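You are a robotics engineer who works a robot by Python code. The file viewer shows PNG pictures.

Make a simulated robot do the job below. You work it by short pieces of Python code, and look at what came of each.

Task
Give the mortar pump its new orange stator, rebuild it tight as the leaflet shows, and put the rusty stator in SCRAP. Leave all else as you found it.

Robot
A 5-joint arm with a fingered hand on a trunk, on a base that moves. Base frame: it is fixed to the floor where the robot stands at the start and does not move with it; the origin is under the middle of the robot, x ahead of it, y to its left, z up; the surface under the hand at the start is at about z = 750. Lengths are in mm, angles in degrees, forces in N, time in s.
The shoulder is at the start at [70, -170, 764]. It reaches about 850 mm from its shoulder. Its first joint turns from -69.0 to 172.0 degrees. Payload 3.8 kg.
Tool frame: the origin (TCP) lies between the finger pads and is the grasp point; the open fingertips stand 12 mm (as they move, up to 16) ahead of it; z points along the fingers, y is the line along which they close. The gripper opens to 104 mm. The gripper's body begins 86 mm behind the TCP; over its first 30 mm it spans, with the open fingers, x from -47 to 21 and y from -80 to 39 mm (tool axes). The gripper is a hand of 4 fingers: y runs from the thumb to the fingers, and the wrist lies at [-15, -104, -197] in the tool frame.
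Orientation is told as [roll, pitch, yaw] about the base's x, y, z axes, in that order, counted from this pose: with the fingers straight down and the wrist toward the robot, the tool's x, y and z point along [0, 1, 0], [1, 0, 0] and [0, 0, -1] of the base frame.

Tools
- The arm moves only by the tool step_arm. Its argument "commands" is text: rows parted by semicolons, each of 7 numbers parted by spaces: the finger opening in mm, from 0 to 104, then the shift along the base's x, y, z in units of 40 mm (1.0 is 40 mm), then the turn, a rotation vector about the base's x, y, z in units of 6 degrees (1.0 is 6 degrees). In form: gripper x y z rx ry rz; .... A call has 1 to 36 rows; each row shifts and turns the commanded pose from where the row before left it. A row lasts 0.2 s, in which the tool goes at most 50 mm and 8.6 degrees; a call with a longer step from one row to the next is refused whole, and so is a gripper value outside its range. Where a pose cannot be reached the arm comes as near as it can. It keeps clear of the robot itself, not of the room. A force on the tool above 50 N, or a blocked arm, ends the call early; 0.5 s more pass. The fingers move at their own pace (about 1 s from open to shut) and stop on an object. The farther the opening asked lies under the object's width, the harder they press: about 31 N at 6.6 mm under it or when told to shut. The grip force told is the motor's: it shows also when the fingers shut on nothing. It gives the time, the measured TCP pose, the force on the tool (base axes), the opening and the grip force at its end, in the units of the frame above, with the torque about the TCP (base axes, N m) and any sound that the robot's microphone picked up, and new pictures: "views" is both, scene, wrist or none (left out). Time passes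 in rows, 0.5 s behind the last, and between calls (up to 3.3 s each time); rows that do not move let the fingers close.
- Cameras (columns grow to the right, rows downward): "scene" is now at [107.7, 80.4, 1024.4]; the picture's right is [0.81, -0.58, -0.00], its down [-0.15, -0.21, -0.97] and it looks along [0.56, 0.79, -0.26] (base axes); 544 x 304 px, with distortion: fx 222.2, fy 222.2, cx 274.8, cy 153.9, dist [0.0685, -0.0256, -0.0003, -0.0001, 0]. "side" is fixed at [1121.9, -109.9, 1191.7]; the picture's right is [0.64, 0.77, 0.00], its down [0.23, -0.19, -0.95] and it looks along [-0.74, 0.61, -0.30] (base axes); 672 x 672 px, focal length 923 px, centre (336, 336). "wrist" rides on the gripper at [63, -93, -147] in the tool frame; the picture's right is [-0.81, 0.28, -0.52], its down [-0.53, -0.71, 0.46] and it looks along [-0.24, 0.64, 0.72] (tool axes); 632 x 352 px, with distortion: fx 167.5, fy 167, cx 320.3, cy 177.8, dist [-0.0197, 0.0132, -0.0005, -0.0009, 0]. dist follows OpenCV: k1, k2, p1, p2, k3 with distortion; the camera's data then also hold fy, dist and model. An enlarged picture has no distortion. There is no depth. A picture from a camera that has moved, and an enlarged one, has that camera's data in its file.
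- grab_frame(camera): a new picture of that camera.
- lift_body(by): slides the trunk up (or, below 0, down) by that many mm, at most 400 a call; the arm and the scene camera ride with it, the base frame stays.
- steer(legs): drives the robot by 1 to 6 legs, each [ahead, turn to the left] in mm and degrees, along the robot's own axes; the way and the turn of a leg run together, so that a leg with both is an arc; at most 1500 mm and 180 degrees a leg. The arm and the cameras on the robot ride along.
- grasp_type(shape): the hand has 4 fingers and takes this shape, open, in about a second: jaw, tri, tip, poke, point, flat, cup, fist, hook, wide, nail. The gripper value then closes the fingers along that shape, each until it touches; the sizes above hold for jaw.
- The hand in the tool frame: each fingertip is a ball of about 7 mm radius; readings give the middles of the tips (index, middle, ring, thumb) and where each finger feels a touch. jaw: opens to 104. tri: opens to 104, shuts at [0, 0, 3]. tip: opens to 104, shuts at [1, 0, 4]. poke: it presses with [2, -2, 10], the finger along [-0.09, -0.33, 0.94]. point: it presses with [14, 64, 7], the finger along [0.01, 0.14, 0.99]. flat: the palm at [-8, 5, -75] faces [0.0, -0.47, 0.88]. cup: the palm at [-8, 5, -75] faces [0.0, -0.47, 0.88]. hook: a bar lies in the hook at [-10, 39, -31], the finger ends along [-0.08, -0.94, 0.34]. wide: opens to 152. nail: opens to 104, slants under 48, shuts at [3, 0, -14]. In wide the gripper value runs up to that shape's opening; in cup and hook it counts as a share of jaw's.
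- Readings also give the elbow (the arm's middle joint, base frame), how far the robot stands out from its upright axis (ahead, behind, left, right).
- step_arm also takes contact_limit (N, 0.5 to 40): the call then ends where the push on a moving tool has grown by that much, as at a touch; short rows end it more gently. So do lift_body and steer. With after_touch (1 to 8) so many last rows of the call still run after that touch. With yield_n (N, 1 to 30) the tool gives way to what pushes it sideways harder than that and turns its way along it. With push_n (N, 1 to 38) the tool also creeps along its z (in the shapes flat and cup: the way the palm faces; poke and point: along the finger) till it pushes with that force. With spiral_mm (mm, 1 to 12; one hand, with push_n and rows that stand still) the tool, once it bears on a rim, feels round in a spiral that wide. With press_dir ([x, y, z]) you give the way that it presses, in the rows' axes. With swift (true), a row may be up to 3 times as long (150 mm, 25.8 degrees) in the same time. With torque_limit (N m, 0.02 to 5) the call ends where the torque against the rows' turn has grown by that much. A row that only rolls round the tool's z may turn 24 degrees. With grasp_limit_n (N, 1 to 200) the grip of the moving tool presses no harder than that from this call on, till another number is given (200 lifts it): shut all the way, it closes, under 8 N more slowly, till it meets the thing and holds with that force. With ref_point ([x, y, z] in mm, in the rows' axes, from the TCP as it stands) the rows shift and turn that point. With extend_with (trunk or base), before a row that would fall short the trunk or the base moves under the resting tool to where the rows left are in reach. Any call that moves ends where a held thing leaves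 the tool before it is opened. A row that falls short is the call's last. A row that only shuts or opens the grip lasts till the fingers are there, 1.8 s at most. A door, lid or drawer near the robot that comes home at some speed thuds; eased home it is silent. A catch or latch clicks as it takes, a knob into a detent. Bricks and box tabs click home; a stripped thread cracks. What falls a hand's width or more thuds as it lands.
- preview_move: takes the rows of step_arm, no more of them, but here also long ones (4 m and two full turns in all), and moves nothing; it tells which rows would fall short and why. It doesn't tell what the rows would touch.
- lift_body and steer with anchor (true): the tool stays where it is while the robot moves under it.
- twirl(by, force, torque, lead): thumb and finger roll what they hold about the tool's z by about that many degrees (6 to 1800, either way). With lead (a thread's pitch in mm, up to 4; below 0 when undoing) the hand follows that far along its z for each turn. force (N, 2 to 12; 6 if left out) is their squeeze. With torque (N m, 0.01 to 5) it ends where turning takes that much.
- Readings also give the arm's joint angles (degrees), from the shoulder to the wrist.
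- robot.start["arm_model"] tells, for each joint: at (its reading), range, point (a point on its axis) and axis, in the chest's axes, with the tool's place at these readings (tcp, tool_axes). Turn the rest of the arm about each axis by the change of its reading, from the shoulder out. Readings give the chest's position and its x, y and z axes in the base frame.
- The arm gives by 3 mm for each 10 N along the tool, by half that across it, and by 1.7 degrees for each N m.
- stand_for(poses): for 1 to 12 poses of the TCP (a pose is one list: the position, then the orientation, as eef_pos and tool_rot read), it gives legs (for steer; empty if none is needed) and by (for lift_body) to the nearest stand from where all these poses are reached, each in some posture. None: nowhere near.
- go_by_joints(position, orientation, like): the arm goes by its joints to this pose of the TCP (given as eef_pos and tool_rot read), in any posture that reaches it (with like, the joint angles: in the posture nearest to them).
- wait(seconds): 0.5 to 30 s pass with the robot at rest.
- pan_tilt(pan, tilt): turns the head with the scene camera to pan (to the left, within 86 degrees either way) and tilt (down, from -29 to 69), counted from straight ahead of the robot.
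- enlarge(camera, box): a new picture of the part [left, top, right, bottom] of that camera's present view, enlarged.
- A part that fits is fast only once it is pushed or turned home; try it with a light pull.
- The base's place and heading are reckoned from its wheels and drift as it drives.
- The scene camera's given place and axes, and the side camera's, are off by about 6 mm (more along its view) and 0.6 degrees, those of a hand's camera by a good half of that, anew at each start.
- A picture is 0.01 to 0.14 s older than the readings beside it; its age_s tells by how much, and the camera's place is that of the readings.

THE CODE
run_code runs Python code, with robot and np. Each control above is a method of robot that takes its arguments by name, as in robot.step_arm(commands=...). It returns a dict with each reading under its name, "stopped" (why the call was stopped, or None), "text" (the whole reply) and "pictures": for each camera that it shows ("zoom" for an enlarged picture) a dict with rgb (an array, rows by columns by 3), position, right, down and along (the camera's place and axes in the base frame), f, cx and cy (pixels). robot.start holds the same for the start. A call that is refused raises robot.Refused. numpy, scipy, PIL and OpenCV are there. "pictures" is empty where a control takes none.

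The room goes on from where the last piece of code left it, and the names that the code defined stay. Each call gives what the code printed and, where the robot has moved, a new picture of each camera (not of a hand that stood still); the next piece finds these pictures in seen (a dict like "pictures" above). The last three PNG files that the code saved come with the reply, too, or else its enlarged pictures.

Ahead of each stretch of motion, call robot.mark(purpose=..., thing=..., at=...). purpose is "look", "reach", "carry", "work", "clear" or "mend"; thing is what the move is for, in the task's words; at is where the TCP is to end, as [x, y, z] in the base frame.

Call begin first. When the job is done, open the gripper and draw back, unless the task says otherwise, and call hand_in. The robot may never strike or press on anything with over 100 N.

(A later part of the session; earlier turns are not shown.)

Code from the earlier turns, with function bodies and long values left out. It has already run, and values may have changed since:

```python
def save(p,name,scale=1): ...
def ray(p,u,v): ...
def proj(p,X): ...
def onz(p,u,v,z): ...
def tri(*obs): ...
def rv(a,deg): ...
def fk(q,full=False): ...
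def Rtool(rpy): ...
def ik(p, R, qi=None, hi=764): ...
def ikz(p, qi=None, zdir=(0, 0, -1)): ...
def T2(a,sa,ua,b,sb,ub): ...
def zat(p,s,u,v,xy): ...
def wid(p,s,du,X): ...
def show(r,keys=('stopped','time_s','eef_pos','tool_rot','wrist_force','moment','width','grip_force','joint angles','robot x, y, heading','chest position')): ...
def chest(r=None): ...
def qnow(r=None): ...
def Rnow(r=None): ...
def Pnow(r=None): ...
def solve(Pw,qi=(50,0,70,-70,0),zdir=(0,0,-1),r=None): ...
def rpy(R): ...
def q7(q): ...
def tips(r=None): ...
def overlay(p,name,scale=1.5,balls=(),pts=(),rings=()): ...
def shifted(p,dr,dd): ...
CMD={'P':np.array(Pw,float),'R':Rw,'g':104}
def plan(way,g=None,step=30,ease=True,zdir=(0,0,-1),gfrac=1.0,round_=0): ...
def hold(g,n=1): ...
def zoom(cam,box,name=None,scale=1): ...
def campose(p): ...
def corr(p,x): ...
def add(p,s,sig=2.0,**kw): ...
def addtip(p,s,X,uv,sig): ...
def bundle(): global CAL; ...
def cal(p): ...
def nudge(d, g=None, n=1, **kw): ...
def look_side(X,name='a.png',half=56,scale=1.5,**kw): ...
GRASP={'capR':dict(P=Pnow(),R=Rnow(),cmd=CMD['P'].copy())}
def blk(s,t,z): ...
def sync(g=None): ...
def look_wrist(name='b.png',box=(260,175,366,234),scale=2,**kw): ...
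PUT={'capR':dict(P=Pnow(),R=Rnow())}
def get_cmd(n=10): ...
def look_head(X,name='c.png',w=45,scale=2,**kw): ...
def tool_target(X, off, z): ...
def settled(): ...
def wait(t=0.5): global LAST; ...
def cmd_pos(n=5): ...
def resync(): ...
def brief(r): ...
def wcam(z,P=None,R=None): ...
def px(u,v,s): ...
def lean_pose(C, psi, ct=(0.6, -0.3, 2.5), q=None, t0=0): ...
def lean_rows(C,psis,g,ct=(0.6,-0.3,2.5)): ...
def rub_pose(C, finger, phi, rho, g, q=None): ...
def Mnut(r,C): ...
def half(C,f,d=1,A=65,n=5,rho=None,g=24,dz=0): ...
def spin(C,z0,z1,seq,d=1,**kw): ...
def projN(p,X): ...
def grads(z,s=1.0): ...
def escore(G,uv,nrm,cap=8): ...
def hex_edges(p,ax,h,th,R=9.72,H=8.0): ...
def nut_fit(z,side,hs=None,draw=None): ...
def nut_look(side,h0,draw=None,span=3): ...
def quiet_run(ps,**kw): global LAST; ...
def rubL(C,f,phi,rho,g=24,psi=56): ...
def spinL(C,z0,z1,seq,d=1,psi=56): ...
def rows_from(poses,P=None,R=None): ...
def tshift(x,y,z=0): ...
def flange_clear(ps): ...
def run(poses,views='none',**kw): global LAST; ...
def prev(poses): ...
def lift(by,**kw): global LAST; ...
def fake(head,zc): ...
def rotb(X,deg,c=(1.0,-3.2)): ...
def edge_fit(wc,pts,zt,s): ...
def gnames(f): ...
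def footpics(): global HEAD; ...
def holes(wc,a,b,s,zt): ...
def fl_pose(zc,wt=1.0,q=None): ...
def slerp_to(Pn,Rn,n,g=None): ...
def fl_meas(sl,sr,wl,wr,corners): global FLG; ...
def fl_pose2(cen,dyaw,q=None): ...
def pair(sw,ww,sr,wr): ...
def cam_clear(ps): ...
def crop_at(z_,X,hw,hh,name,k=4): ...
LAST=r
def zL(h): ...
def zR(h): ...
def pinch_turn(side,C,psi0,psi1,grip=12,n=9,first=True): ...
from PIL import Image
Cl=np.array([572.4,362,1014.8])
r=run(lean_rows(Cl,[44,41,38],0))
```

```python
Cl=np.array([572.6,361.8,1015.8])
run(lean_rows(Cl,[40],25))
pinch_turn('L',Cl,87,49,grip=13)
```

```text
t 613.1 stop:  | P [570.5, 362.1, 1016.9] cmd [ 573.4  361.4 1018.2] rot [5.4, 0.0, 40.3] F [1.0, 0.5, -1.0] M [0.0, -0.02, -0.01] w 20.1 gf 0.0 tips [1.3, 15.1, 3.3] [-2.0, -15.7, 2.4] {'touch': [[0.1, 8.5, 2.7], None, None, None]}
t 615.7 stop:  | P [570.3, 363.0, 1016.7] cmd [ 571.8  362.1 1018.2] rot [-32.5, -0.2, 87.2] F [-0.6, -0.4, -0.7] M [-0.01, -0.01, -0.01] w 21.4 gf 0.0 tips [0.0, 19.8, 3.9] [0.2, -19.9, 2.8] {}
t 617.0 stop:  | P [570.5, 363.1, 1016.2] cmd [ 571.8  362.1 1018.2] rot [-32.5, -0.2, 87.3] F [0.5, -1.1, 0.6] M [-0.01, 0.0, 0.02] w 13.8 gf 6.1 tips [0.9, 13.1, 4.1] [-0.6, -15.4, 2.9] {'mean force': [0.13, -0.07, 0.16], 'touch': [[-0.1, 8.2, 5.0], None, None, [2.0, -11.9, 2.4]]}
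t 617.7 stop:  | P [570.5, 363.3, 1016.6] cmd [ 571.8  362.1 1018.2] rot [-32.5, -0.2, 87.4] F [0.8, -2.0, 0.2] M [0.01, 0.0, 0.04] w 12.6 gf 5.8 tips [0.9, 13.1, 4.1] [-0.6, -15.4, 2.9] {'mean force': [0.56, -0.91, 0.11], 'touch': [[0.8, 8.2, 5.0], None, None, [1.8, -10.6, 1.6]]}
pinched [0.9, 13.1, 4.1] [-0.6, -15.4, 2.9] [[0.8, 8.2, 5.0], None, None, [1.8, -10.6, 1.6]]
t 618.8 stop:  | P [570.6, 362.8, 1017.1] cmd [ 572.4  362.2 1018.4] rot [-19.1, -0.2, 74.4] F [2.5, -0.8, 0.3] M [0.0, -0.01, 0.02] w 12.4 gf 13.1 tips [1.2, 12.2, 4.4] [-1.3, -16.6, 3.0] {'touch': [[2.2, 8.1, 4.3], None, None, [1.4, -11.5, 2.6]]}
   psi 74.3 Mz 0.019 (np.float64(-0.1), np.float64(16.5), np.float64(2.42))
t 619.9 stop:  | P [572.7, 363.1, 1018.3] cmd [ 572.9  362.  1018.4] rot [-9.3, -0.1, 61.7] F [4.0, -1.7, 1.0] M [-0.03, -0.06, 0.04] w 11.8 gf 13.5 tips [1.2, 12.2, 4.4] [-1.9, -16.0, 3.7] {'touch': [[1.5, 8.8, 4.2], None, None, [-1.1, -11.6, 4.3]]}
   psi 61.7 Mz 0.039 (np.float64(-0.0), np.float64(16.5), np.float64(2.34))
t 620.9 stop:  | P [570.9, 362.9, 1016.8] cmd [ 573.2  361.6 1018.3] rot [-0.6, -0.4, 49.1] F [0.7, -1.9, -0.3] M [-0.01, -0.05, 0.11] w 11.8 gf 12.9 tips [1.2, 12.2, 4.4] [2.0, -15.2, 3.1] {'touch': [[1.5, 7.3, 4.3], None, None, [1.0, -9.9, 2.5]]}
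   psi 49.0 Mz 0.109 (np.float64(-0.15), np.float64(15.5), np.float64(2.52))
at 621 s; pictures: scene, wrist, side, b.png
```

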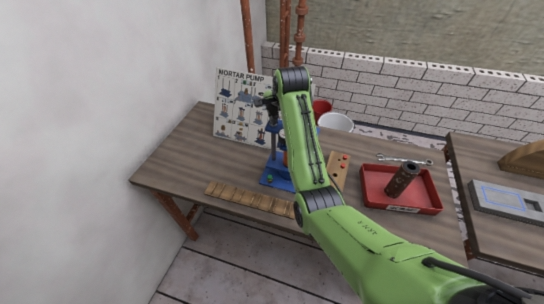

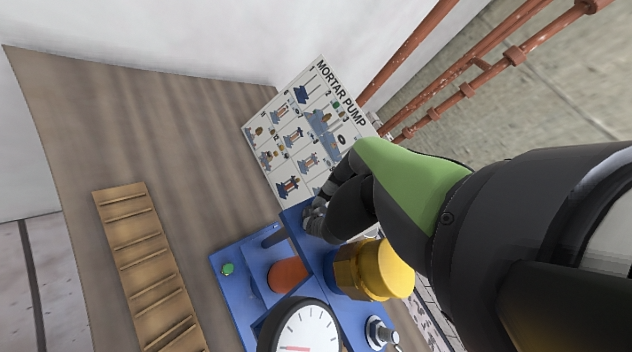

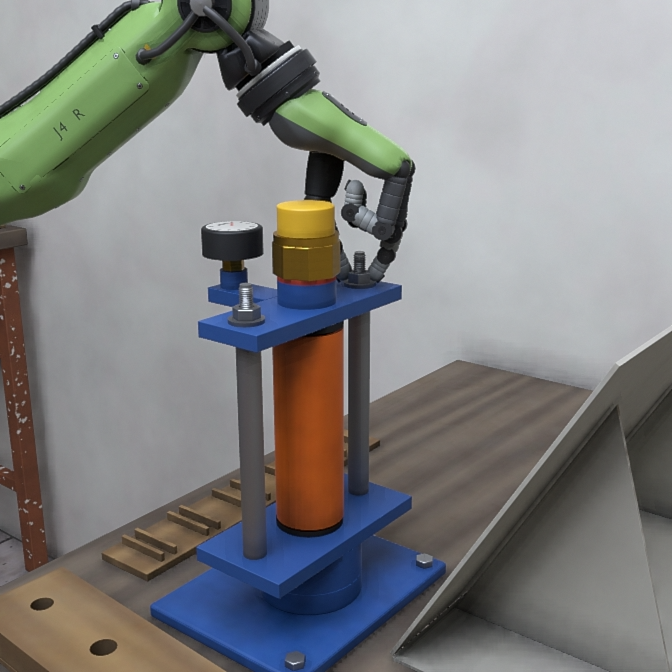

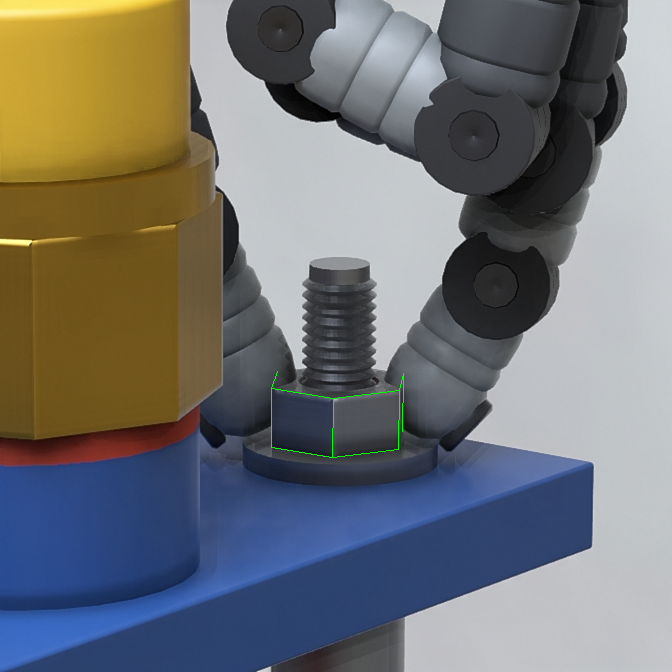

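```python
Cl=np.array([572.6,361.8,1015.4])
r=run(lean_rows(Cl,[45.5,42,39,36],0))
print('Mz',round(Mnut(r,Cl),3),nut_look('L',-0.2,'b.png',span=0.8))
```

```text
t 622.1 stop:  | P [570.6, 362.5, 1016.7] cmd [ 573.4  361.2 1017.8] rot [8.1, -0.4, 36.4] F [2.2, 1.0, -0.2] M [0.0, -0.04, 0.09] w 12.1 gf 12.7 tips [1.2, 12.2, 4.4] [0.6, -14.7, 2.2] {'touch': [[-0.4, 8.5, 4.2], None, None, [1.2, -9.3, 3.3]]}
Mz 0.092 (np.float64(-0.2), np.float64(12.5), np.float64(2.36))
at 622 s; pictures: scene, wrist, side, b.png
```

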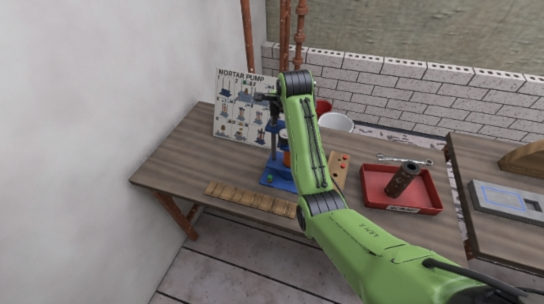

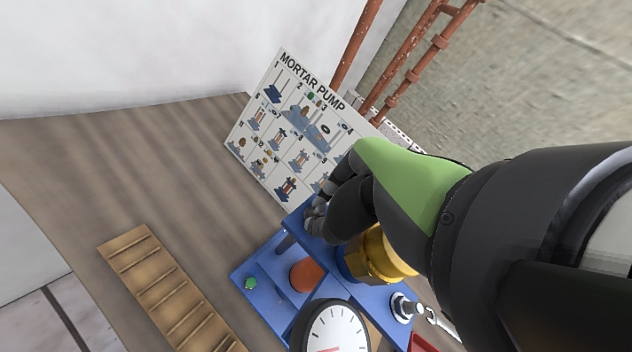

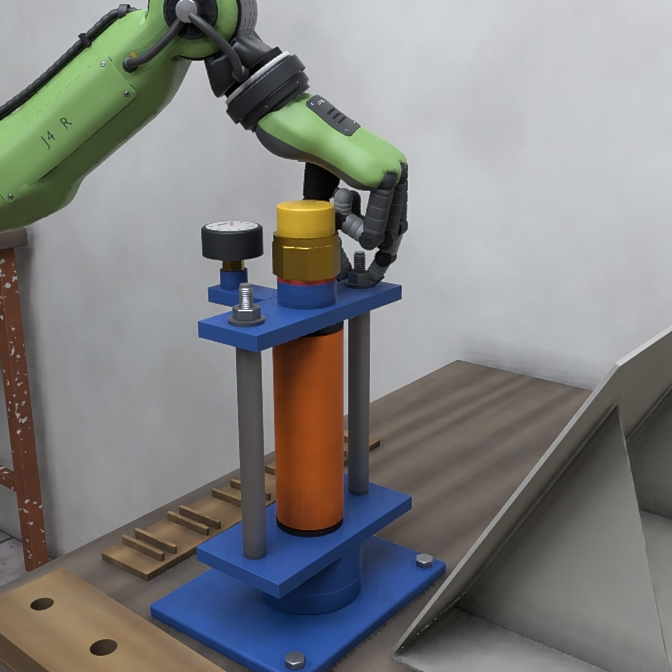

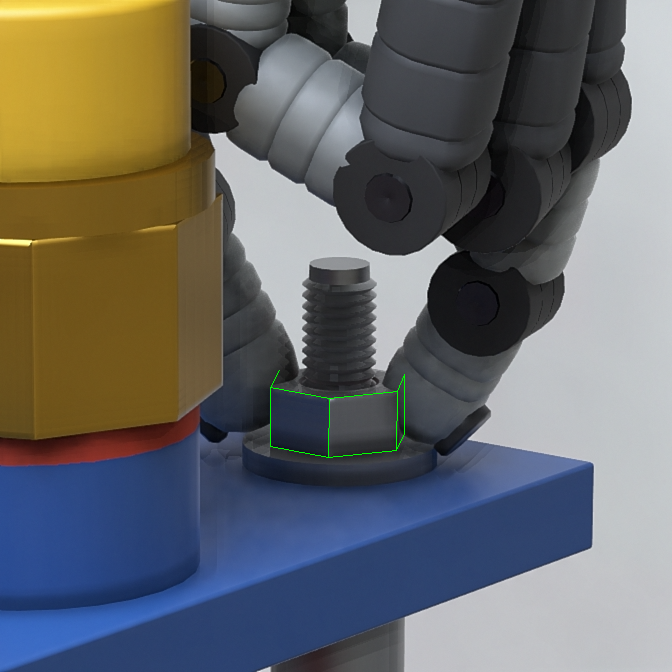

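```python
Cl=np.array([572.6,361.8,1015.4])
run(hold(26,1))
run(lean_rows(Cl,np.linspace(36,86,9)[1:],26))
run(hold(0,1),grasp_limit_n=16)
for _ in range(3):
    if LAST['grip_force']>14: break
    run(hold(0,2))
print('pinched',LAST['fingertips'][0],LAST['fingertips'][3],LAST.get('touch'),nut_look('L',-0.2,'b.png',span=0.8))
for part in ([82,78,74],[70,66,62]):
    r=run(lean_rows(Cl,part,0))
    print('   psi',part[-1],'Mz',round(Mnut(r,Cl),3),nut_look('L',-0.2,'b.png',span=0.8))
    if r['stopped']: break
```

```text
t 623.6 stop:  | P [571.3, 361.9, 1017.2] cmd [ 573.4  361.2 1017.8] rot [8.2, -0.3, 36.2] F [-0.5, 0.4, 0.2] M [0.02, 0.0, 0.0] w 25.5 gf 0.1 tips [0.0, 20.9, 3.9] [-0.4, -21.0, 2.2] {'mean force': [0.57, 0.64, -0.13]}
t 625.9 stop:  | P [569.8, 362.0, 1016.1] cmd [ 571.8  362.2 1017.8] rot [-31.4, -0.2, 86.5] F [-0.3, -0.3, -0.6] M [-0.04, -0.05, -0.05] w 25.5 gf 0.1 tips [0.0, 20.9, 3.9] [-0.4, -21.0, 2.2] {}
t 627.2 stop:  | P [570.1, 362.4, 1016.0] cmd [ 571.8  362.2 1017.8] rot [-31.4, -0.3, 86.2] F [1.9, -0.2, -0.5] M [0.05, -0.03, 0.05] w 14.0 gf 16.1 tips [1.7, 11.3, 4.1] [-0.4, -15.2, 3.1] {'mean force': [0.3, 0.26, 0.19], 'touch': [[0.8, 8.2, 4.5], None, None, [1.6, -10.7, 1.6]]}
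pinched [1.7, 11.3, 4.1] [-0.4, -15.2, 3.1] [[0.8, 8.2, 4.5], None, None, [1.6, -10.7, 1.6]] (np.float64(-0.35), np.float64(12.5), np.float64(2.32))
t 628.3 stop:  | P [569.3, 364.7, 1022.5] cmd [ 572.5  362.2 1018. ] rot [-19.3, -0.5, 74.4] F [6.9, 0.2, 9.2] M [0.21, -0.08, 0.02] w 10.4 gf 16.3 tips [1.6, 5.4, 2.5] [-1.8, -10.4, 2.3] {'touch': [[2.7, 6.8, 8.8], None, None, [-0.9, -7.9, 1.9]]}
   psi 74 Mz 0.018 (np.float64(-0.2), np.float64(12.0), np.float64(2.55))
t 629.3 stop:  | P [572.0, 364.0, 1024.5] cmd [ 572.9  362.  1018. ] rot [-9.7, -1.2, 62.1] F [8.7, -1.4, 8.6] M [0.2, -0.09, -0.06] w 8.0 gf 15.8 tips [6.2, 6.6, 3.5] [-1.8, -10.4, 2.3] {'touch': [[6.0, 5.9, 9.6], None, None, [0.2, -6.5, 2.7]]}
   psi 62 Mz -0.062 (np.float64(-0.2), np.float64(13.5), np.float64(2.61))
at 629 s; pictures: scene, wrist, side, b.png
```

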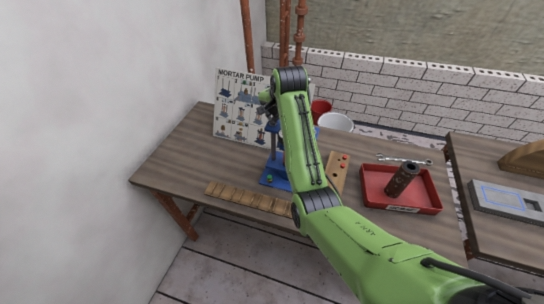

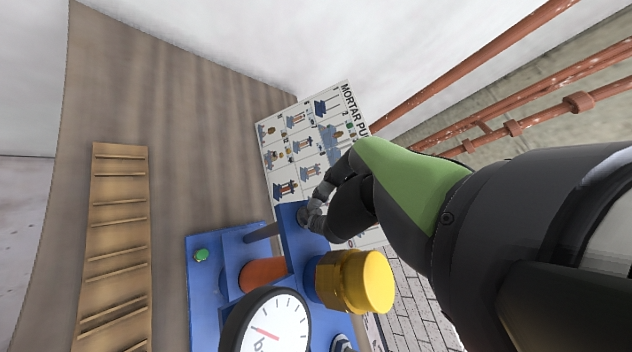

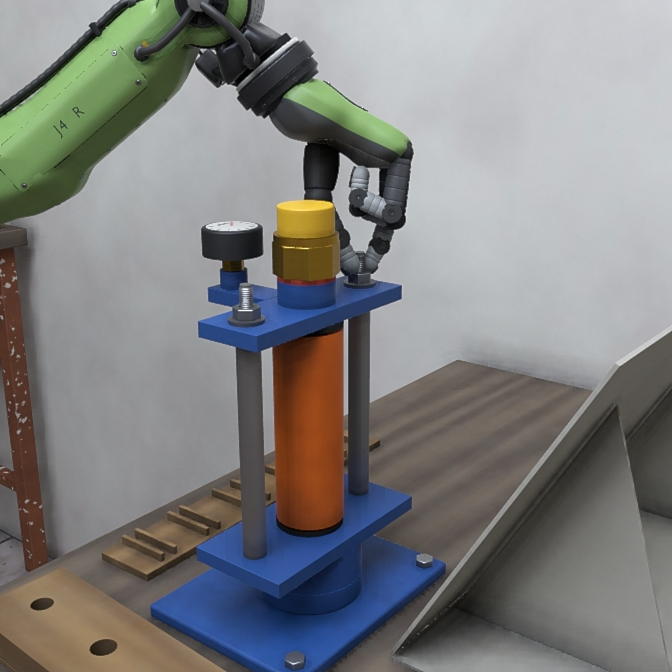

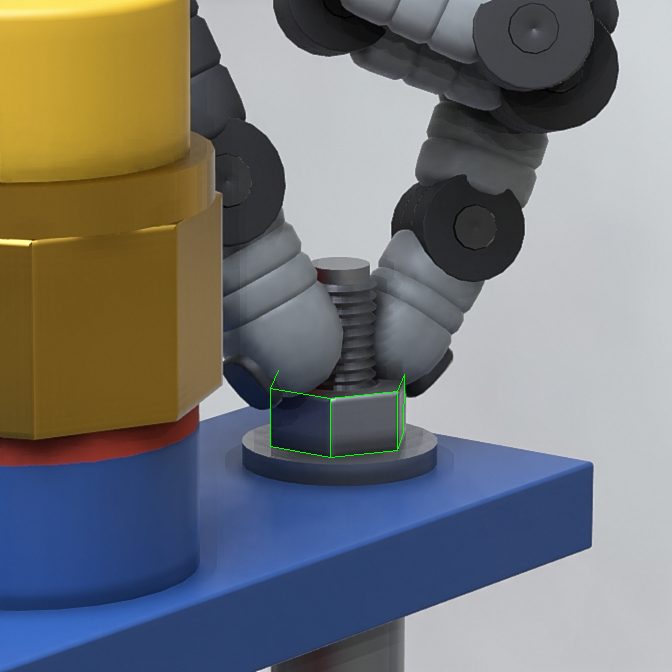

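```python
robot.mark(purpose='mend',thing='left nut',at=[573,361.8,1016.8])
run(lean_rows([572.6,361.8,1021],[62],27))
run(lean_rows(np.array([[572.6,361.8,1019],[572.6,361.8,1016],[572.6,361.8,1014.4]]),[60,58,57],27))
print(nut_look('L',-0.2,'b.png',span=0.8))
```

```text
t 630.0 stop:  | P [571.3, 363.4, 1023.2] cmd [ 572.9  362.  1023.6] rot [-9.6, -0.3, 62.3] F [0.4, -0.6, 0.5] M [0.04, -0.01, 0.0] w 21.9 gf 0.0 tips [1.7, 15.3, 2.7] [-0.5, -18.3, 2.4] {}
t 631.1 stop:  | P [571.0, 363.0, 1016.2] cmd [ 573.   361.9 1017. ] rot [-6.2, -0.1, 57.2] F [0.4, 0.0, 0.0] M [-0.02, -0.02, 0.03] w 27.9 gf 0.1 tips [0.7, 20.1, 4.1] [-0.9, -21.7, 3.1] {'touch': [None, None, None, [4.1, -25.3, 11.8]]}
(np.float64(-0.2), np.float64(13.0), np.float64(2.74))
at 631 s; pictures: scene, wrist, side, b.png
```

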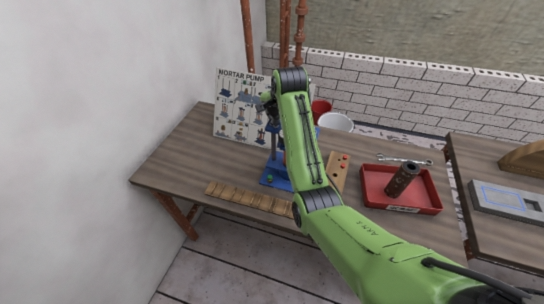

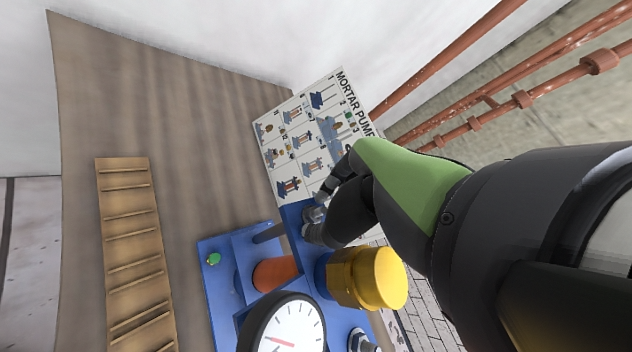

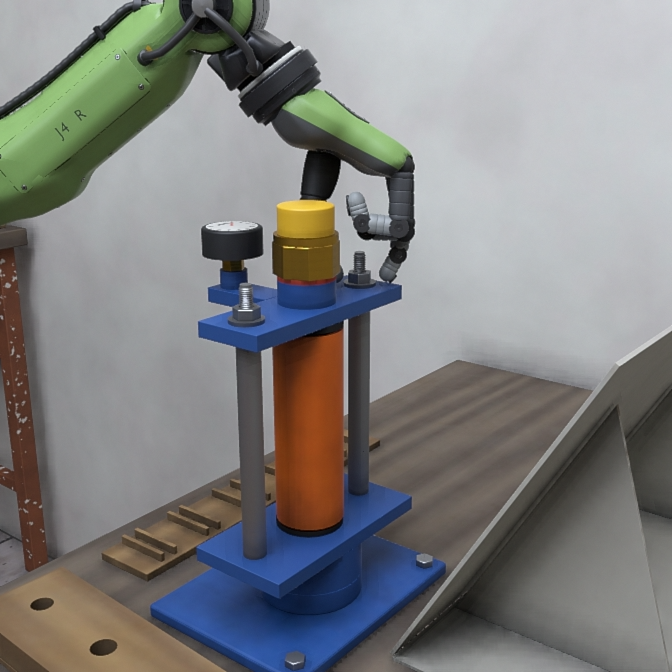

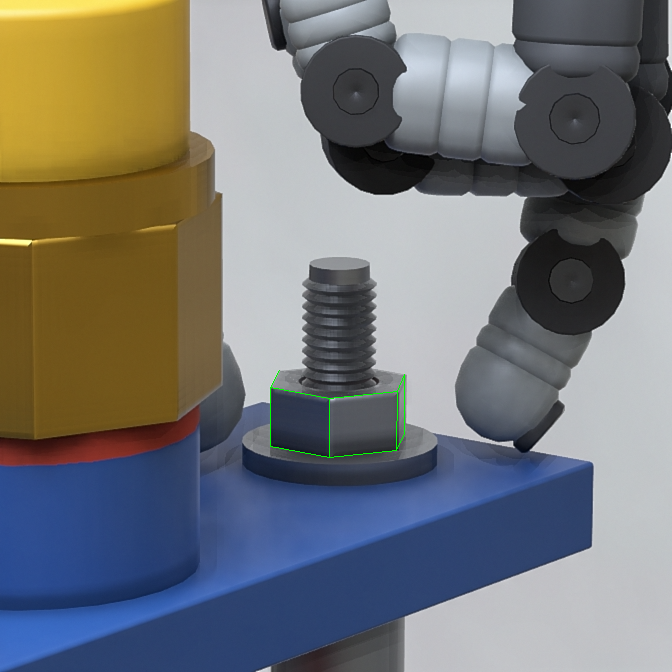

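```python
robot.mark(purpose='work',thing='left nut',at=[573.4,361.2,1016.8])
Cl=np.array([572.6,361.8,1014.4])
run(hold(0,1),grasp_limit_n=17)
for _ in range(3):
    if LAST['grip_force']>14: break
    run(hold(0,2))
print('pinched',LAST['fingertips'][0],LAST['fingertips'][3],LAST.get('touch'))
for part in ([53,49,45],[42,39,36,36,36]):
    if LAST['eef_pos'][2]>1019: break
    r=run(lean_rows(Cl,part,0))
    print('   psi',part[-1],'Mz',round(Mnut(r,Cl),3),nut_look('L',-0.2,'b.png',span=0.8))
    if r['stopped']: break
```

```text
t 632.6 stop:  | P [572.2, 361.4, 1016.2] cmd [ 573.   361.9 1017. ] rot [-6.2, -0.2, 57.1] F [-0.7, -1.9, 0.3] M [0.04, -0.02, -0.07] w 12.7 gf 17.0 tips [2.2, 11.9, 4.4] [0.4, -15.9, 3.6] {'mean force': [-0.19, -0.67, 0.53], 'touch': [[3.1, 8.2, 3.8], None, None, [-0.3, -10.3, 3.5]]}
pinched [2.2, 11.9, 4.4] [0.4, -15.9, 3.6] [[3.1, 8.2, 3.8], None, None, [-0.3, -10.3, 3.5]]
t 633.7 stop:  | P [572.0, 362.2, 1016.3] cmd [ 573.3  361.5 1016.9] rot [1.9, -0.2, 45.3] F [0.4, 0.3, -0.1] M [0.03, -0.05, -0.02] w 12.4 gf 17.1 tips [2.2, 11.9, 4.4] [-1.7, -14.5, 3.0] {'touch': [[1.9, 7.9, 4.4], None, None, [-1.6, -9.3, 3.5]]}
   psi 45 Mz -0.02 (np.float64(-0.15), np.float64(16.0), np.float64(2.4))
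t 634.8 stop:  | P [571.6, 362.0, 1016.3] cmd [ 573.4  361.2 1016.8] rot [8.0, -0.1, 36.3] F [2.4, 0.6, 2.6] M [0.06, -0.07, 0.09] w 12.3 gf 17.3 tips [1.4, 11.6, 4.5] [-1.7, -14.5, 3.0] {'mean force': [1.45, 1.0, 2.29], 'touch': [[0.2, 8.3, 5.3], None, None, [-0.8, -9.2, 2.8]]}
   psi 36 Mz 0.092 (np.float64(-0.2), np.float64(13.5), np.float64(2.25))
at 635 s; pictures: scene, wrist, side, b.png
```

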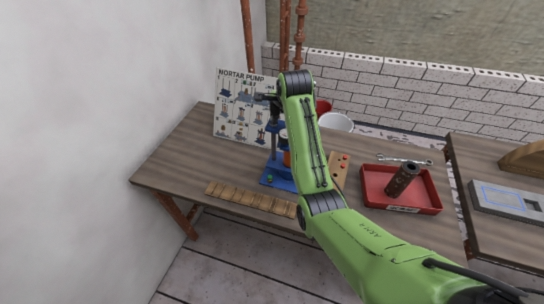

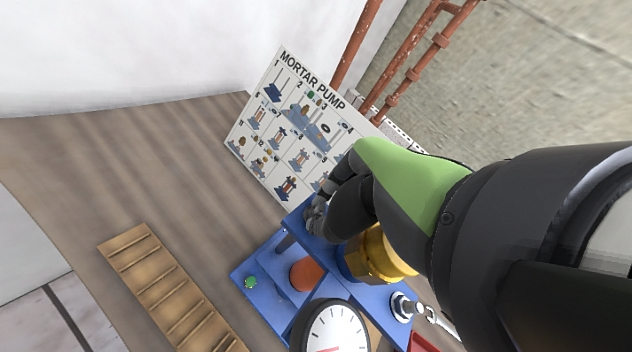

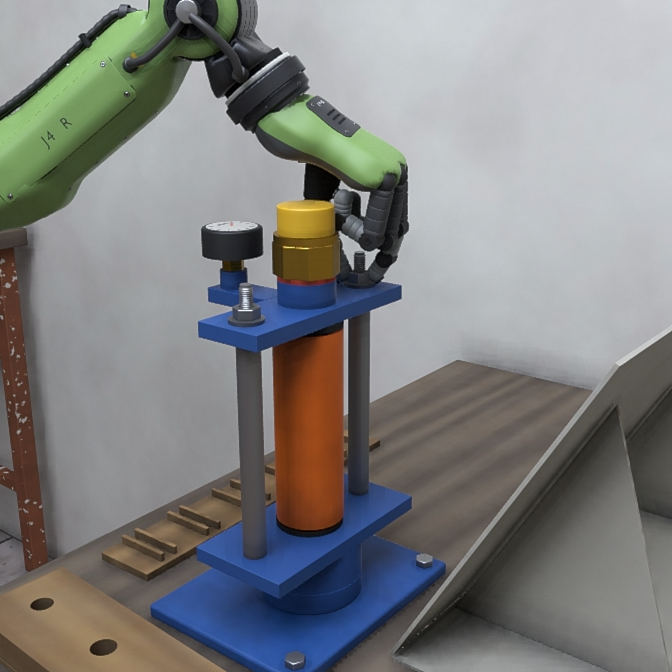

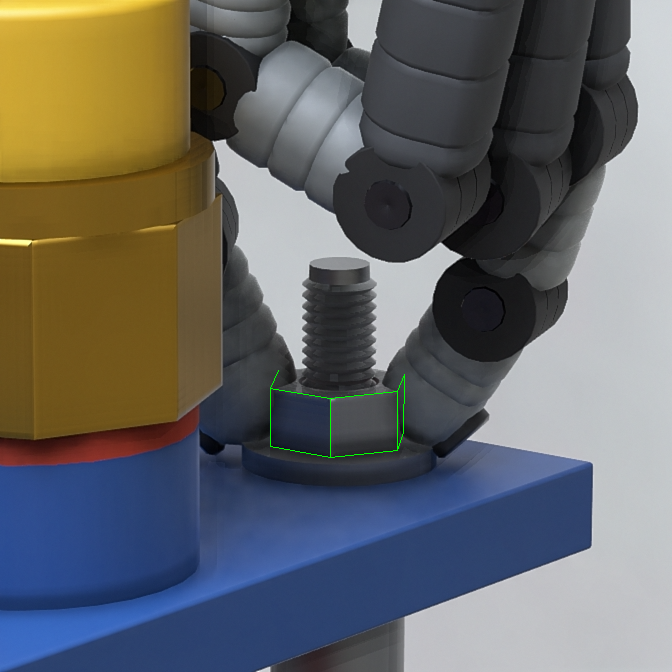

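```python
robot.mark(purpose='work',thing='left nut',at=[574,376,1017])
nf=-np.array([np.cos(np.radians(43.5)),np.sin(np.radians(43.5)),0]); tf=np.array([nf[1],-nf[0],0])   # outward normal of the thumb's flat; clockwise tangent
Cn=np.array([572.6,361.8,1014.8])
def thumb_at(a,b,psi=60,g=24):
    W=Cn+a*nf+b*tf
    P_,R_,t,q,e=lean_pose(W,psi,(0.0,-(g/2+7.6),2.5)); assert e<0.5
    return (P_,R_,g)
print(nf,tf,np.cross(nf,tf))
def tq(r): 
    F=np.array(r['wrist_force']); Mz=r['moment'][2]+np.cross((np.array(r['eef_pos'])+[1.3,-0.5,0]-Cn)/1000,F)[2]
    return 'Fn',round(F@nf,1),'Ft',round(-F@tf,1),'Fz',F[2],'Mz',round(Mz,3)
run(hold(24,1))
r=run([thumb_at(19,0,42),thumb_at(18,0,48),thumb_at(16,0,54),thumb_at(13,0,60),thumb_at(10.5,0.5),thumb_at(8.5,1.5)],grasp_limit_n=30)
print(tq(r),nut_look('L',-0.2,'b.png',span=0.8))
```

```text
[-0.7 -0.7 -0. ] [-0.7  0.7  0. ] [ 0.  0. -1.]
t 636.1 stop:  | P [572.0, 360.5, 1014.7] cmd [ 573.4  361.2 1016.8] rot [7.9, 0.1, 36.1] F [-0.9, -0.1, 0.9] M [0.02, 0.04, -0.01] w 25.4 gf 0.0 tips [1.4, 17.3, 3.6] [-2.3, -20.9, 1.3] {'mean force': [0.63, 0.56, 1.79], 'touch': [None, None, None, [-7.3, -22.1, 11.7]]}
t 637.8 stop:  | P [573.3, 372.1, 1017.4] cmd [ 574.9  374.2 1017.3] rot [-7.4, 0.0, 60.2] F [-2.0, -2.1, 1.4] M [-0.04, 0.04, 0.01] w 24.7 gf 0.1 tips [-0.6, 18.8, 3.9] [-1.3, -25.0, 3.9] {'touch': [None, None, None, [-1.5, -19.6, 4.6]]}
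('Fn', np.float64(2.9), 'Ft', np.float64(0.1), 'Fz', np.float64(1.4), 'Mz', np.float64(0.025)) (np.float64(-0.05), np.float64(13.5), np.float64(2.71))
at 638 s; pictures: scene, wrist, side, b.png
```

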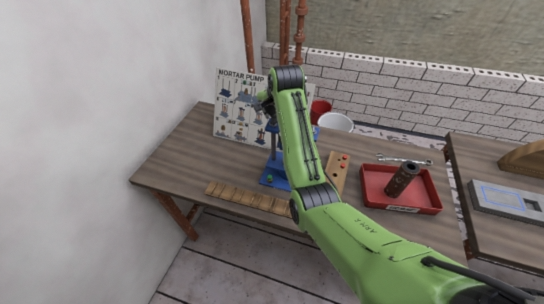

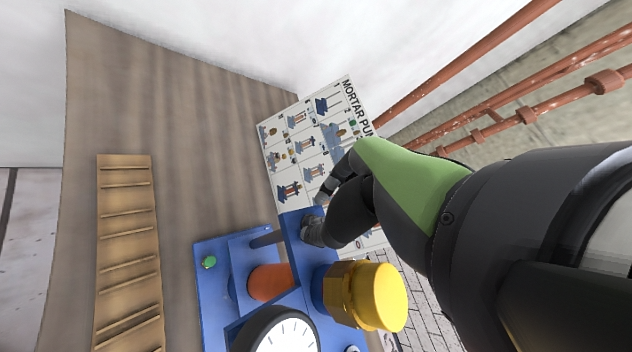

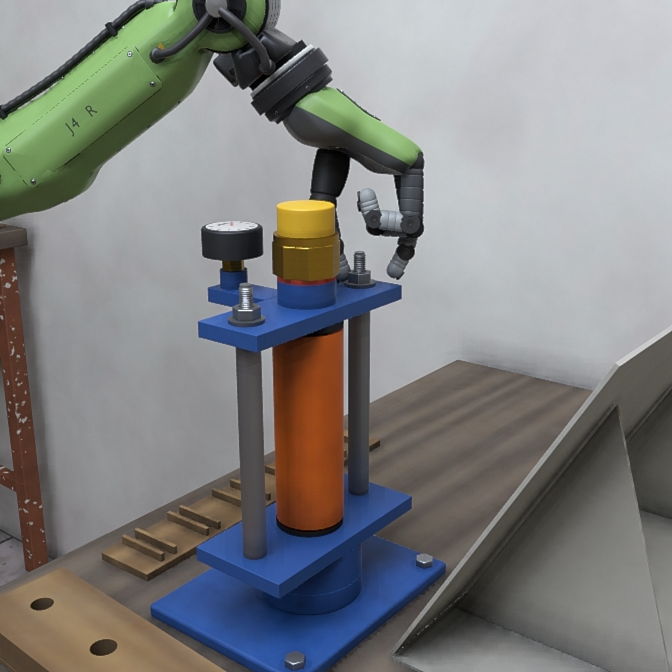

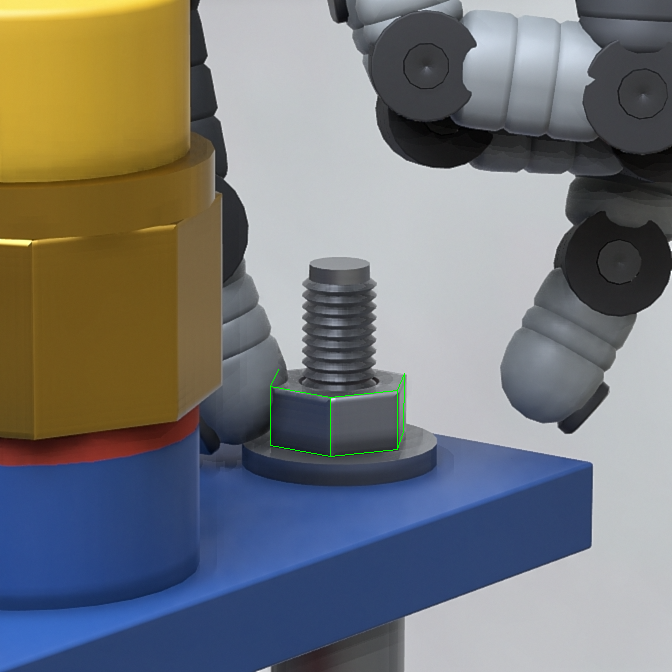

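```python
Cn[2]=1014.2
aa=8.5; bb=1.5
for k in range(3):
    aa-=2.2; bb+=0.8
    r=run([thumb_at(aa,bb)])
    t_=tq(r); print(aa,bb,t_)
    if t_[1]>11 or r['stopped'] or r['eef_pos'][2]>1019: break
print(nut_look('L',-0.2,'b.png',span=0.8))
```

```text
t 638.5 stop:  | P [572.0, 374.0, 1016.9] cmd [ 576.   376.3 1016.7] rot [-7.3, 0.1, 60.2] F [-5.5, -8.0, 1.6] M [-0.05, 0.04, -0.06] w 26.3 gf 0.2 tips [-0.6, 18.8, 3.9] [-1.3, -25.0, 3.9] {'touch': [None, None, None, [-2.6, -19.9, 4.4]]}
6.3 2.3 ('Fn', np.float64(9.5), 'Ft', np.float64(2.0), 'Fz', np.float64(1.6), 'Mz', np.float64(-0.001))
t 639.2 stop:  | P [571.9, 374.2, 1016.8] cmd [ 577.   378.4 1016.7] rot [-7.3, 0.2, 60.2] F [-7.6, -10.7, 1.2] M [-0.04, 0.03, -0.04] w 26.3 gf 0.2 tips [-0.6, 18.8, 3.9] [-1.3, -25.0, 3.9] {'touch': [None, None, None, [-1.7, -19.9, 4.2]]}
4.1 3.0999999999999996 ('Fn', np.float64(12.9), 'Ft', np.float64(2.5), 'Fz', np.float64(1.2), 'Mz', np.float64(0.044))
(np.float64(-0.0), np.float64(13.5), np.float64(2.65))
at 639 s; pictures: scene, wrist, side, b.png
```

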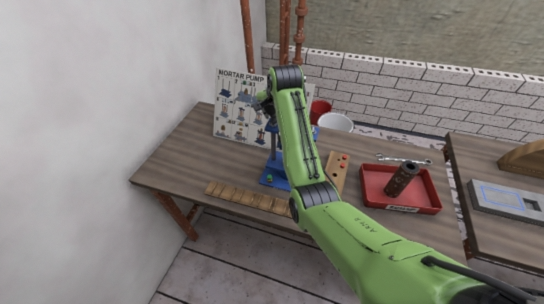

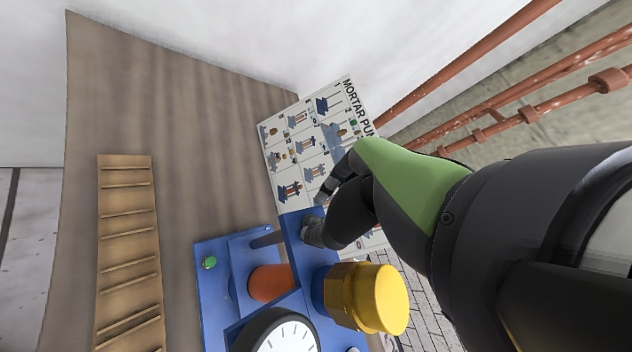

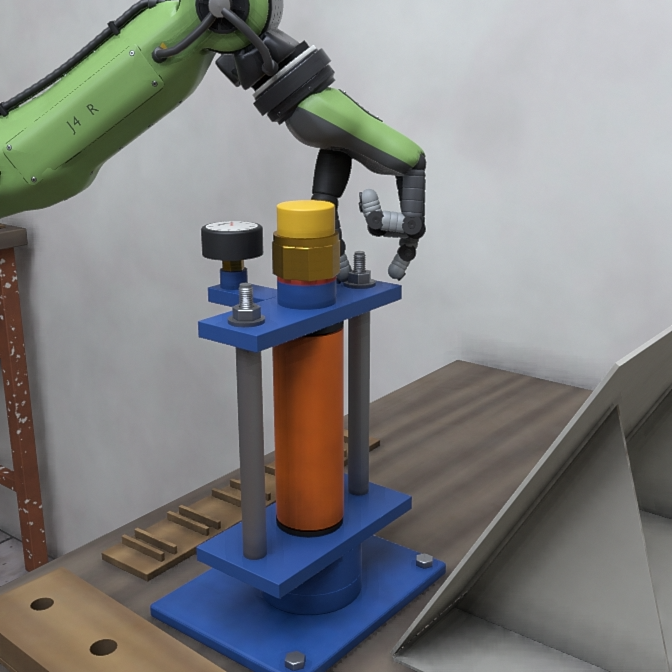

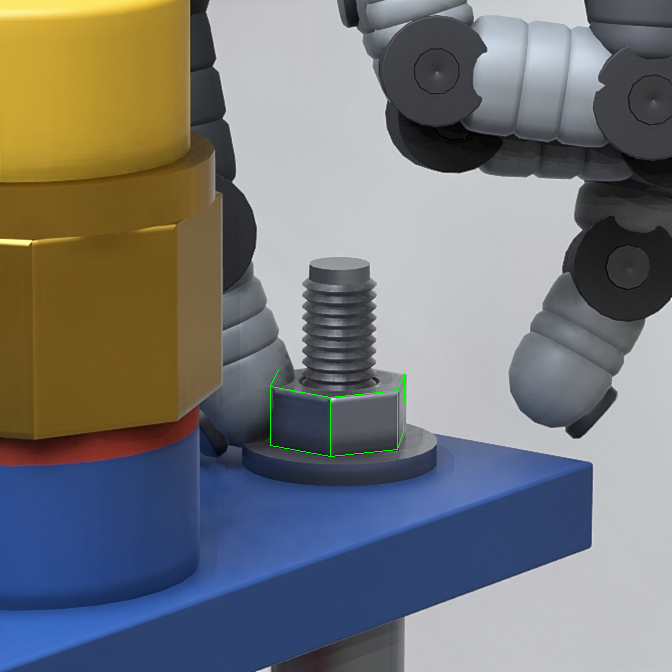

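```python
for k in range(5):
    aa-=0.7; bb+=2.2
    r=run([thumb_at(aa,bb)])
    t_=tq(r); nl=nut_look('L',-0.2,'b.png',span=0.8); print(round(aa,1),round(bb,1),t_,nl)
    th=(nl[1]+20)%60-20
    if th<2 or t_[3]>14 or t_[1]<6 or r['stopped'] or r['eef_pos'][2]>1019.5 or t_[7]>0.19: break
```

```text
t 639.9 stop:  | P [570.8, 375.3, 1016.5] cmd [ 576.   380.4 1016.7] rot [-7.2, 0.3, 60.1] F [-7.9, -13.5, 1.8] M [-0.03, 0.05, -0.08] w 26.4 gf 0.1 tips [-0.6, 18.8, 3.9] [-1.1, -23.6, 2.9] {'touch': [None, None, None, [-1.9, -20.1, 3.5]]}
3.4 5.3 ('Fn', np.float64(15.0), 'Ft', np.float64(4.4), 'Fz', np.float64(1.8), 'Mz', np.float64(0.029)) (np.float64(-0.05), np.float64(13.0), np.float64(2.68))
t 640.6 stop:  | P [570.7, 375.6, 1014.8] cmd [ 575.   382.5 1016.7] rot [-6.9, 0.5, 60.2] F [-9.5, -16.8, 0.6] M [-0.07, 0.05, -0.03] w 25.5 gf 0.0 tips [-0.6, 18.8, 3.9] [-1.1, -23.6, 2.9] {'touch': [None, None, None, [-2.9, -18.9, 4.3]]}
2.7 7.5 ('Fn', np.float64(18.5), 'Ft', np.float64(5.6), 'Fz', np.float64(0.6), 'Mz', np.float64(0.106)) (np.float64(-0.0), np.float64(12.5), np.float64(2.71))
t 641.2 stop:  | P [569.0, 380.3, 1016.5] cmd [ 574.   384.6 1016.7] rot [-6.7, 0.4, 60.4] F [-10.8, -13.9, 2.0] M [-0.2, 0.08, -0.09] w 23.9 gf 0.1 tips [-0.6, 18.8, 3.9] [0.8, -20.8, 3.5] {'touch': [None, None, None, [-2.6, -23.1, 9.8]]}
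2.0 9.7 ('Fn', np.float64(17.4), 'Ft', np.float64(2.6), 'Fz', np.float64(2.0), 'Mz', np.float64(0.136)) (np.float64(-0.0), np.float64(8.0), np.float64(2.67))
t 641.7 stop:  | P [568.2, 380.0, 1017.2] cmd [ 573.   386.7 1016.7] rot [-6.5, 0.5, 60.3] F [-11.0, -14.3, 2.5] M [-0.23, 0.11, -0.12] w 22.8 gf 0.1 tips [-0.6, 18.8, 3.9] [0.8, -20.8, 3.5] {'touch': [None, None, None, [-2.9, -22.8, 10.3]]}
1.3 11.9 ('Fn', np.float64(17.8), 'Ft', np.float64(2.8), 'Fz', np.float64(2.5), 'Mz', np.float64(0.119)) (np.float64(-0.35), np.float64(7.5), np.float64(2.7))
t 642.3 stop:  | P [567.4, 381.9, 1016.8] cmd [ 572.   388.7 1016.7] rot [-6.3, 0.6, 60.4] F [-11.2, -15.9, 3.0] M [-0.26, 0.13, -0.17] w 22.6 gf 0.0 tips [-0.6, 18.8, 3.9] [-1.1, -21.2, 2.9] {'touch': [None, None, None, [-4.1, -23.9, 9.8]]}
0.6 14.1 ('Fn', np.float64(19.1), 'Ft', np.float64(3.8), 'Fz', np.float64(3.0), 'Mz', np.float64(0.112)) (np.float64(-0.0), np.float64(8.0), np.float64(2.67))
at 642 s; pictures: scene, wrist, side, b.png
```

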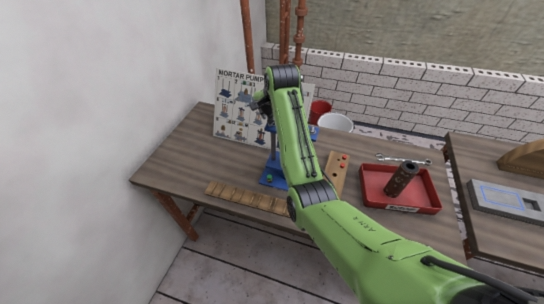

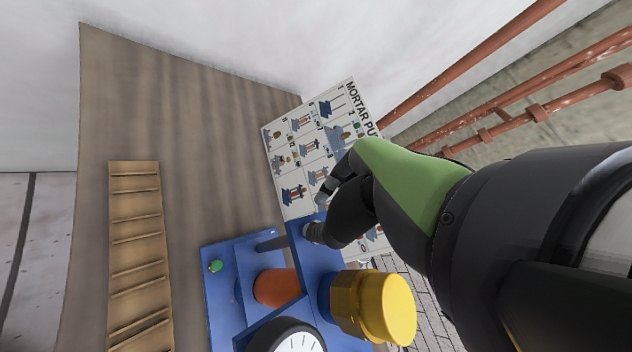

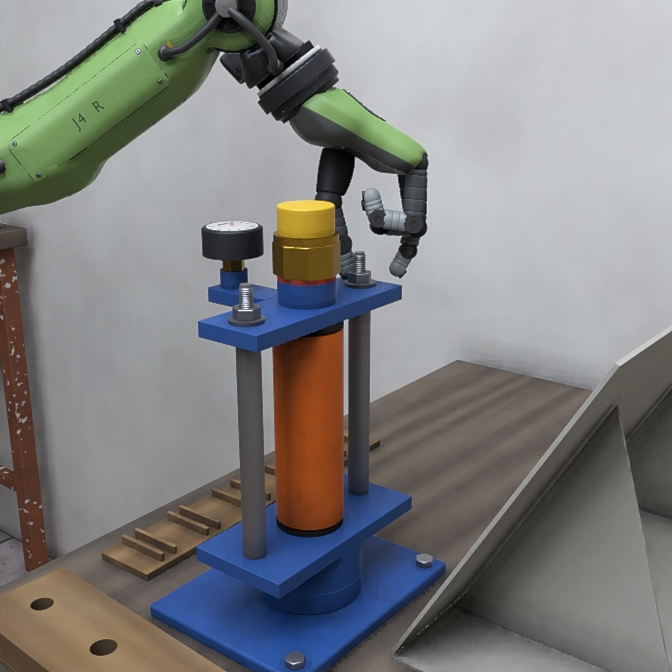

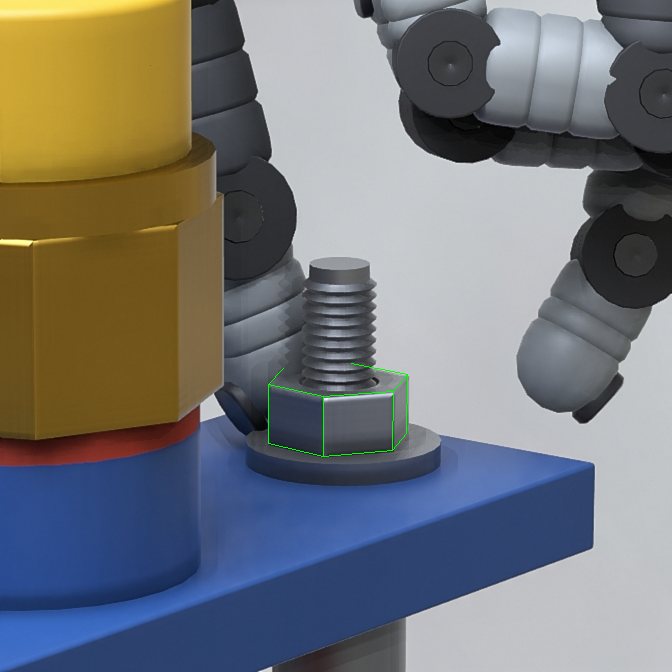

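```python
HEAD=robot.grab_frame(camera='scene')['pictures']['scene']; HEAD['cam']='scene'
zh=look_head([727,125,790],'c.png',w=30,scale=2,rings=[([704.5,120.6,796],8.5),([751.7,129.5,796],8.5)])
zh2=look_head([586,298,1031],'a.png',w=45,scale=2,rings=[([601.1,235,1031],5),([572.6,361.9,1031],5)])
v=PUT['capL']['view']; print(type(v), v.keys() if isinstance(v,dict) else None)
Image.fromarray(v['rgb']).resize((948,528)).save('b.png')
print(GRASP['capR'] if not isinstance(GRASP['capR'],dict) else {k:(vv if not isinstance(vv,dict) else '..') for k,vv in GRASP['capR'].items()})
```

```text
<class 'dict'> dict_keys(['position', 'right', 'down', 'along', 'f', 'cx', 'cy', 'age_s', 'rgb', 'cam', 'read'])
{'P': array([ 601.4,  234.9, 1029.6]), 'R': array([[-0.4,  0.9,  0. ],
       [ 0.9,  0.4, -0. ],
       [-0. ,  0. , -1. ]]), 'cmd': array([ 600.1,  235.1, 1031.5])}
at 642 s; pictures: c.png, a.png, b.png
```

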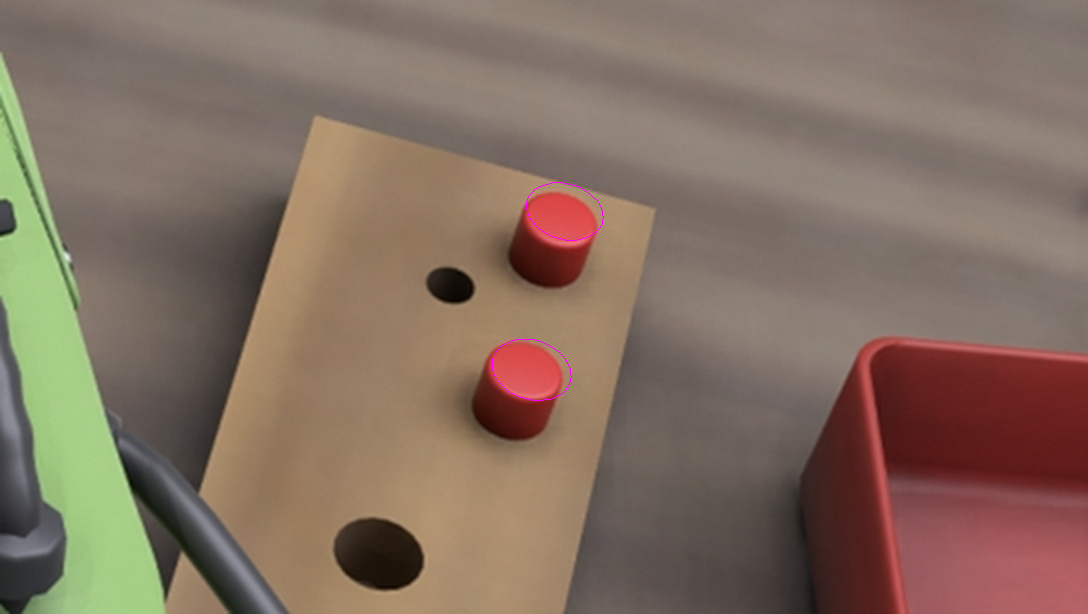

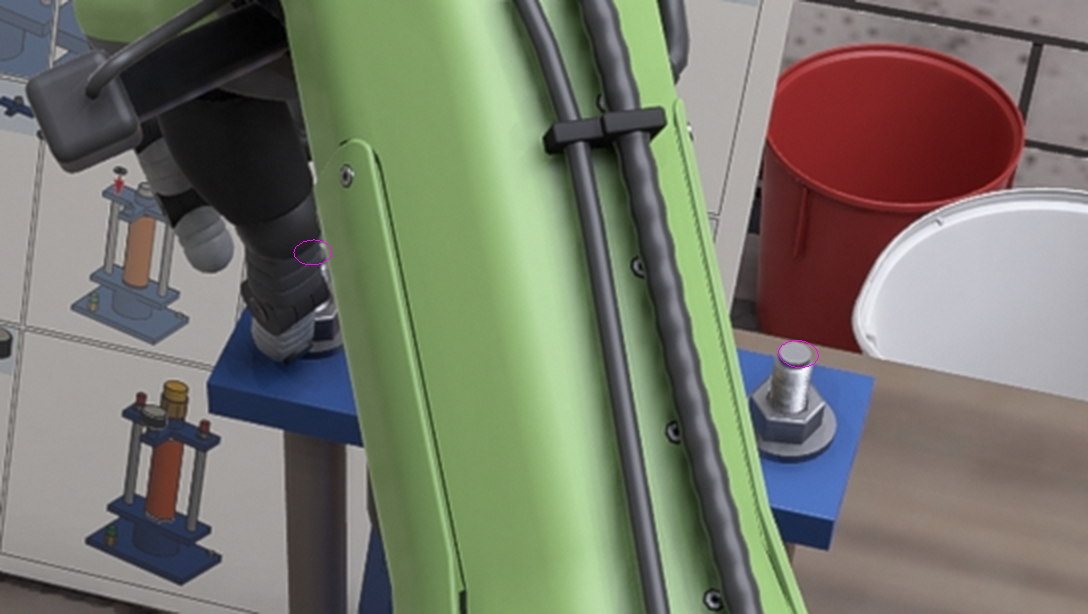

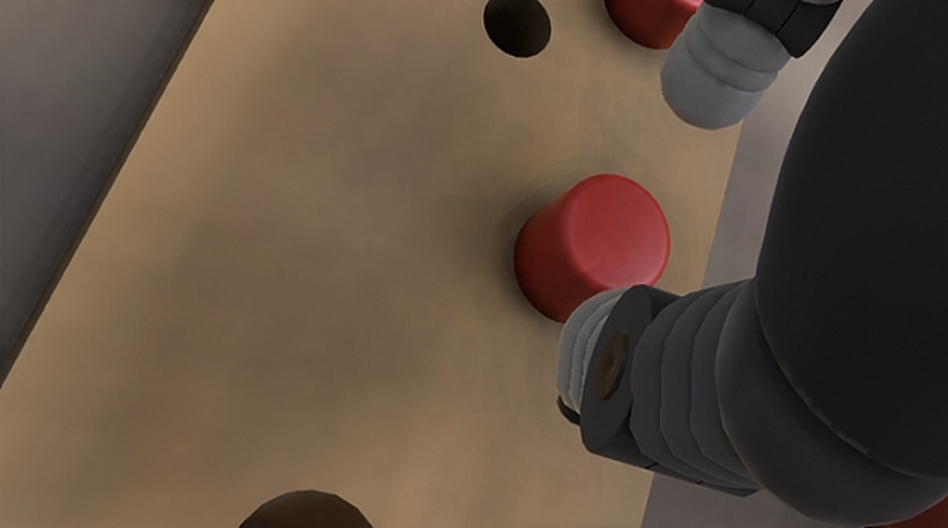

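```python
robot.mark(purpose='clear',thing='left nut',at=[572.6,362,1095])
psA=[thumb_at(7,11),thumb_at(14,6)]+lean_rows(np.array([[572.6,362,1020],[572.6,362,1030],[572.6,362,1045]]),[58,53,48],26)
keep=dict(CMD); CMD.update(P=psA[-1][0],R=psA[-1][1],g=26)
psB=plan([[572.6,362,1096],[590,298,1102],[640,188,1075],[702,124,935],[704.2,120.8,812]],g=28,step=38,round_=22)
CMD.update(keep)
print(len(psA+psB),[p_[0].round(0).tolist() for p_ in psB]); print(cam_clear(psB))
prev(psA+psB)
```

```text
24 [[573.0, 362.0, 1058.0], [573.0, 362.0, 1070.0], [573.0, 360.0, 1085.0], [577.0, 345.0, 1097.0], [584.0, 320.0, 1100.0], [594.0, 291.0, 1099.0], [608.0, 258.0, 1092.0], [625.0, 222.0, 1083.0], [643.0, 187.0, 1067.0], [659.0, 168.0, 1031.0], [676.0, 151.0, 995.0], [691.0, 136.0, 960.0], [701.0, 125.0, 927.0], [703.0, 123.0, 896.0], [703.0, 122.0, 870.0], [704.0, 122.0, 850.0], [704.0, 121.0, 835.0], [704.0, 121.0, 822.0], [704.0, 121.0, 812.0]]
[217, 228, 242, 253, 255, 254, 244, 232, 213, 174, 137, 104, 76, 52, 39, 39, 42, 48, 55]
every row is in reach
at 642 s; pictures: scene, wrist, side
```

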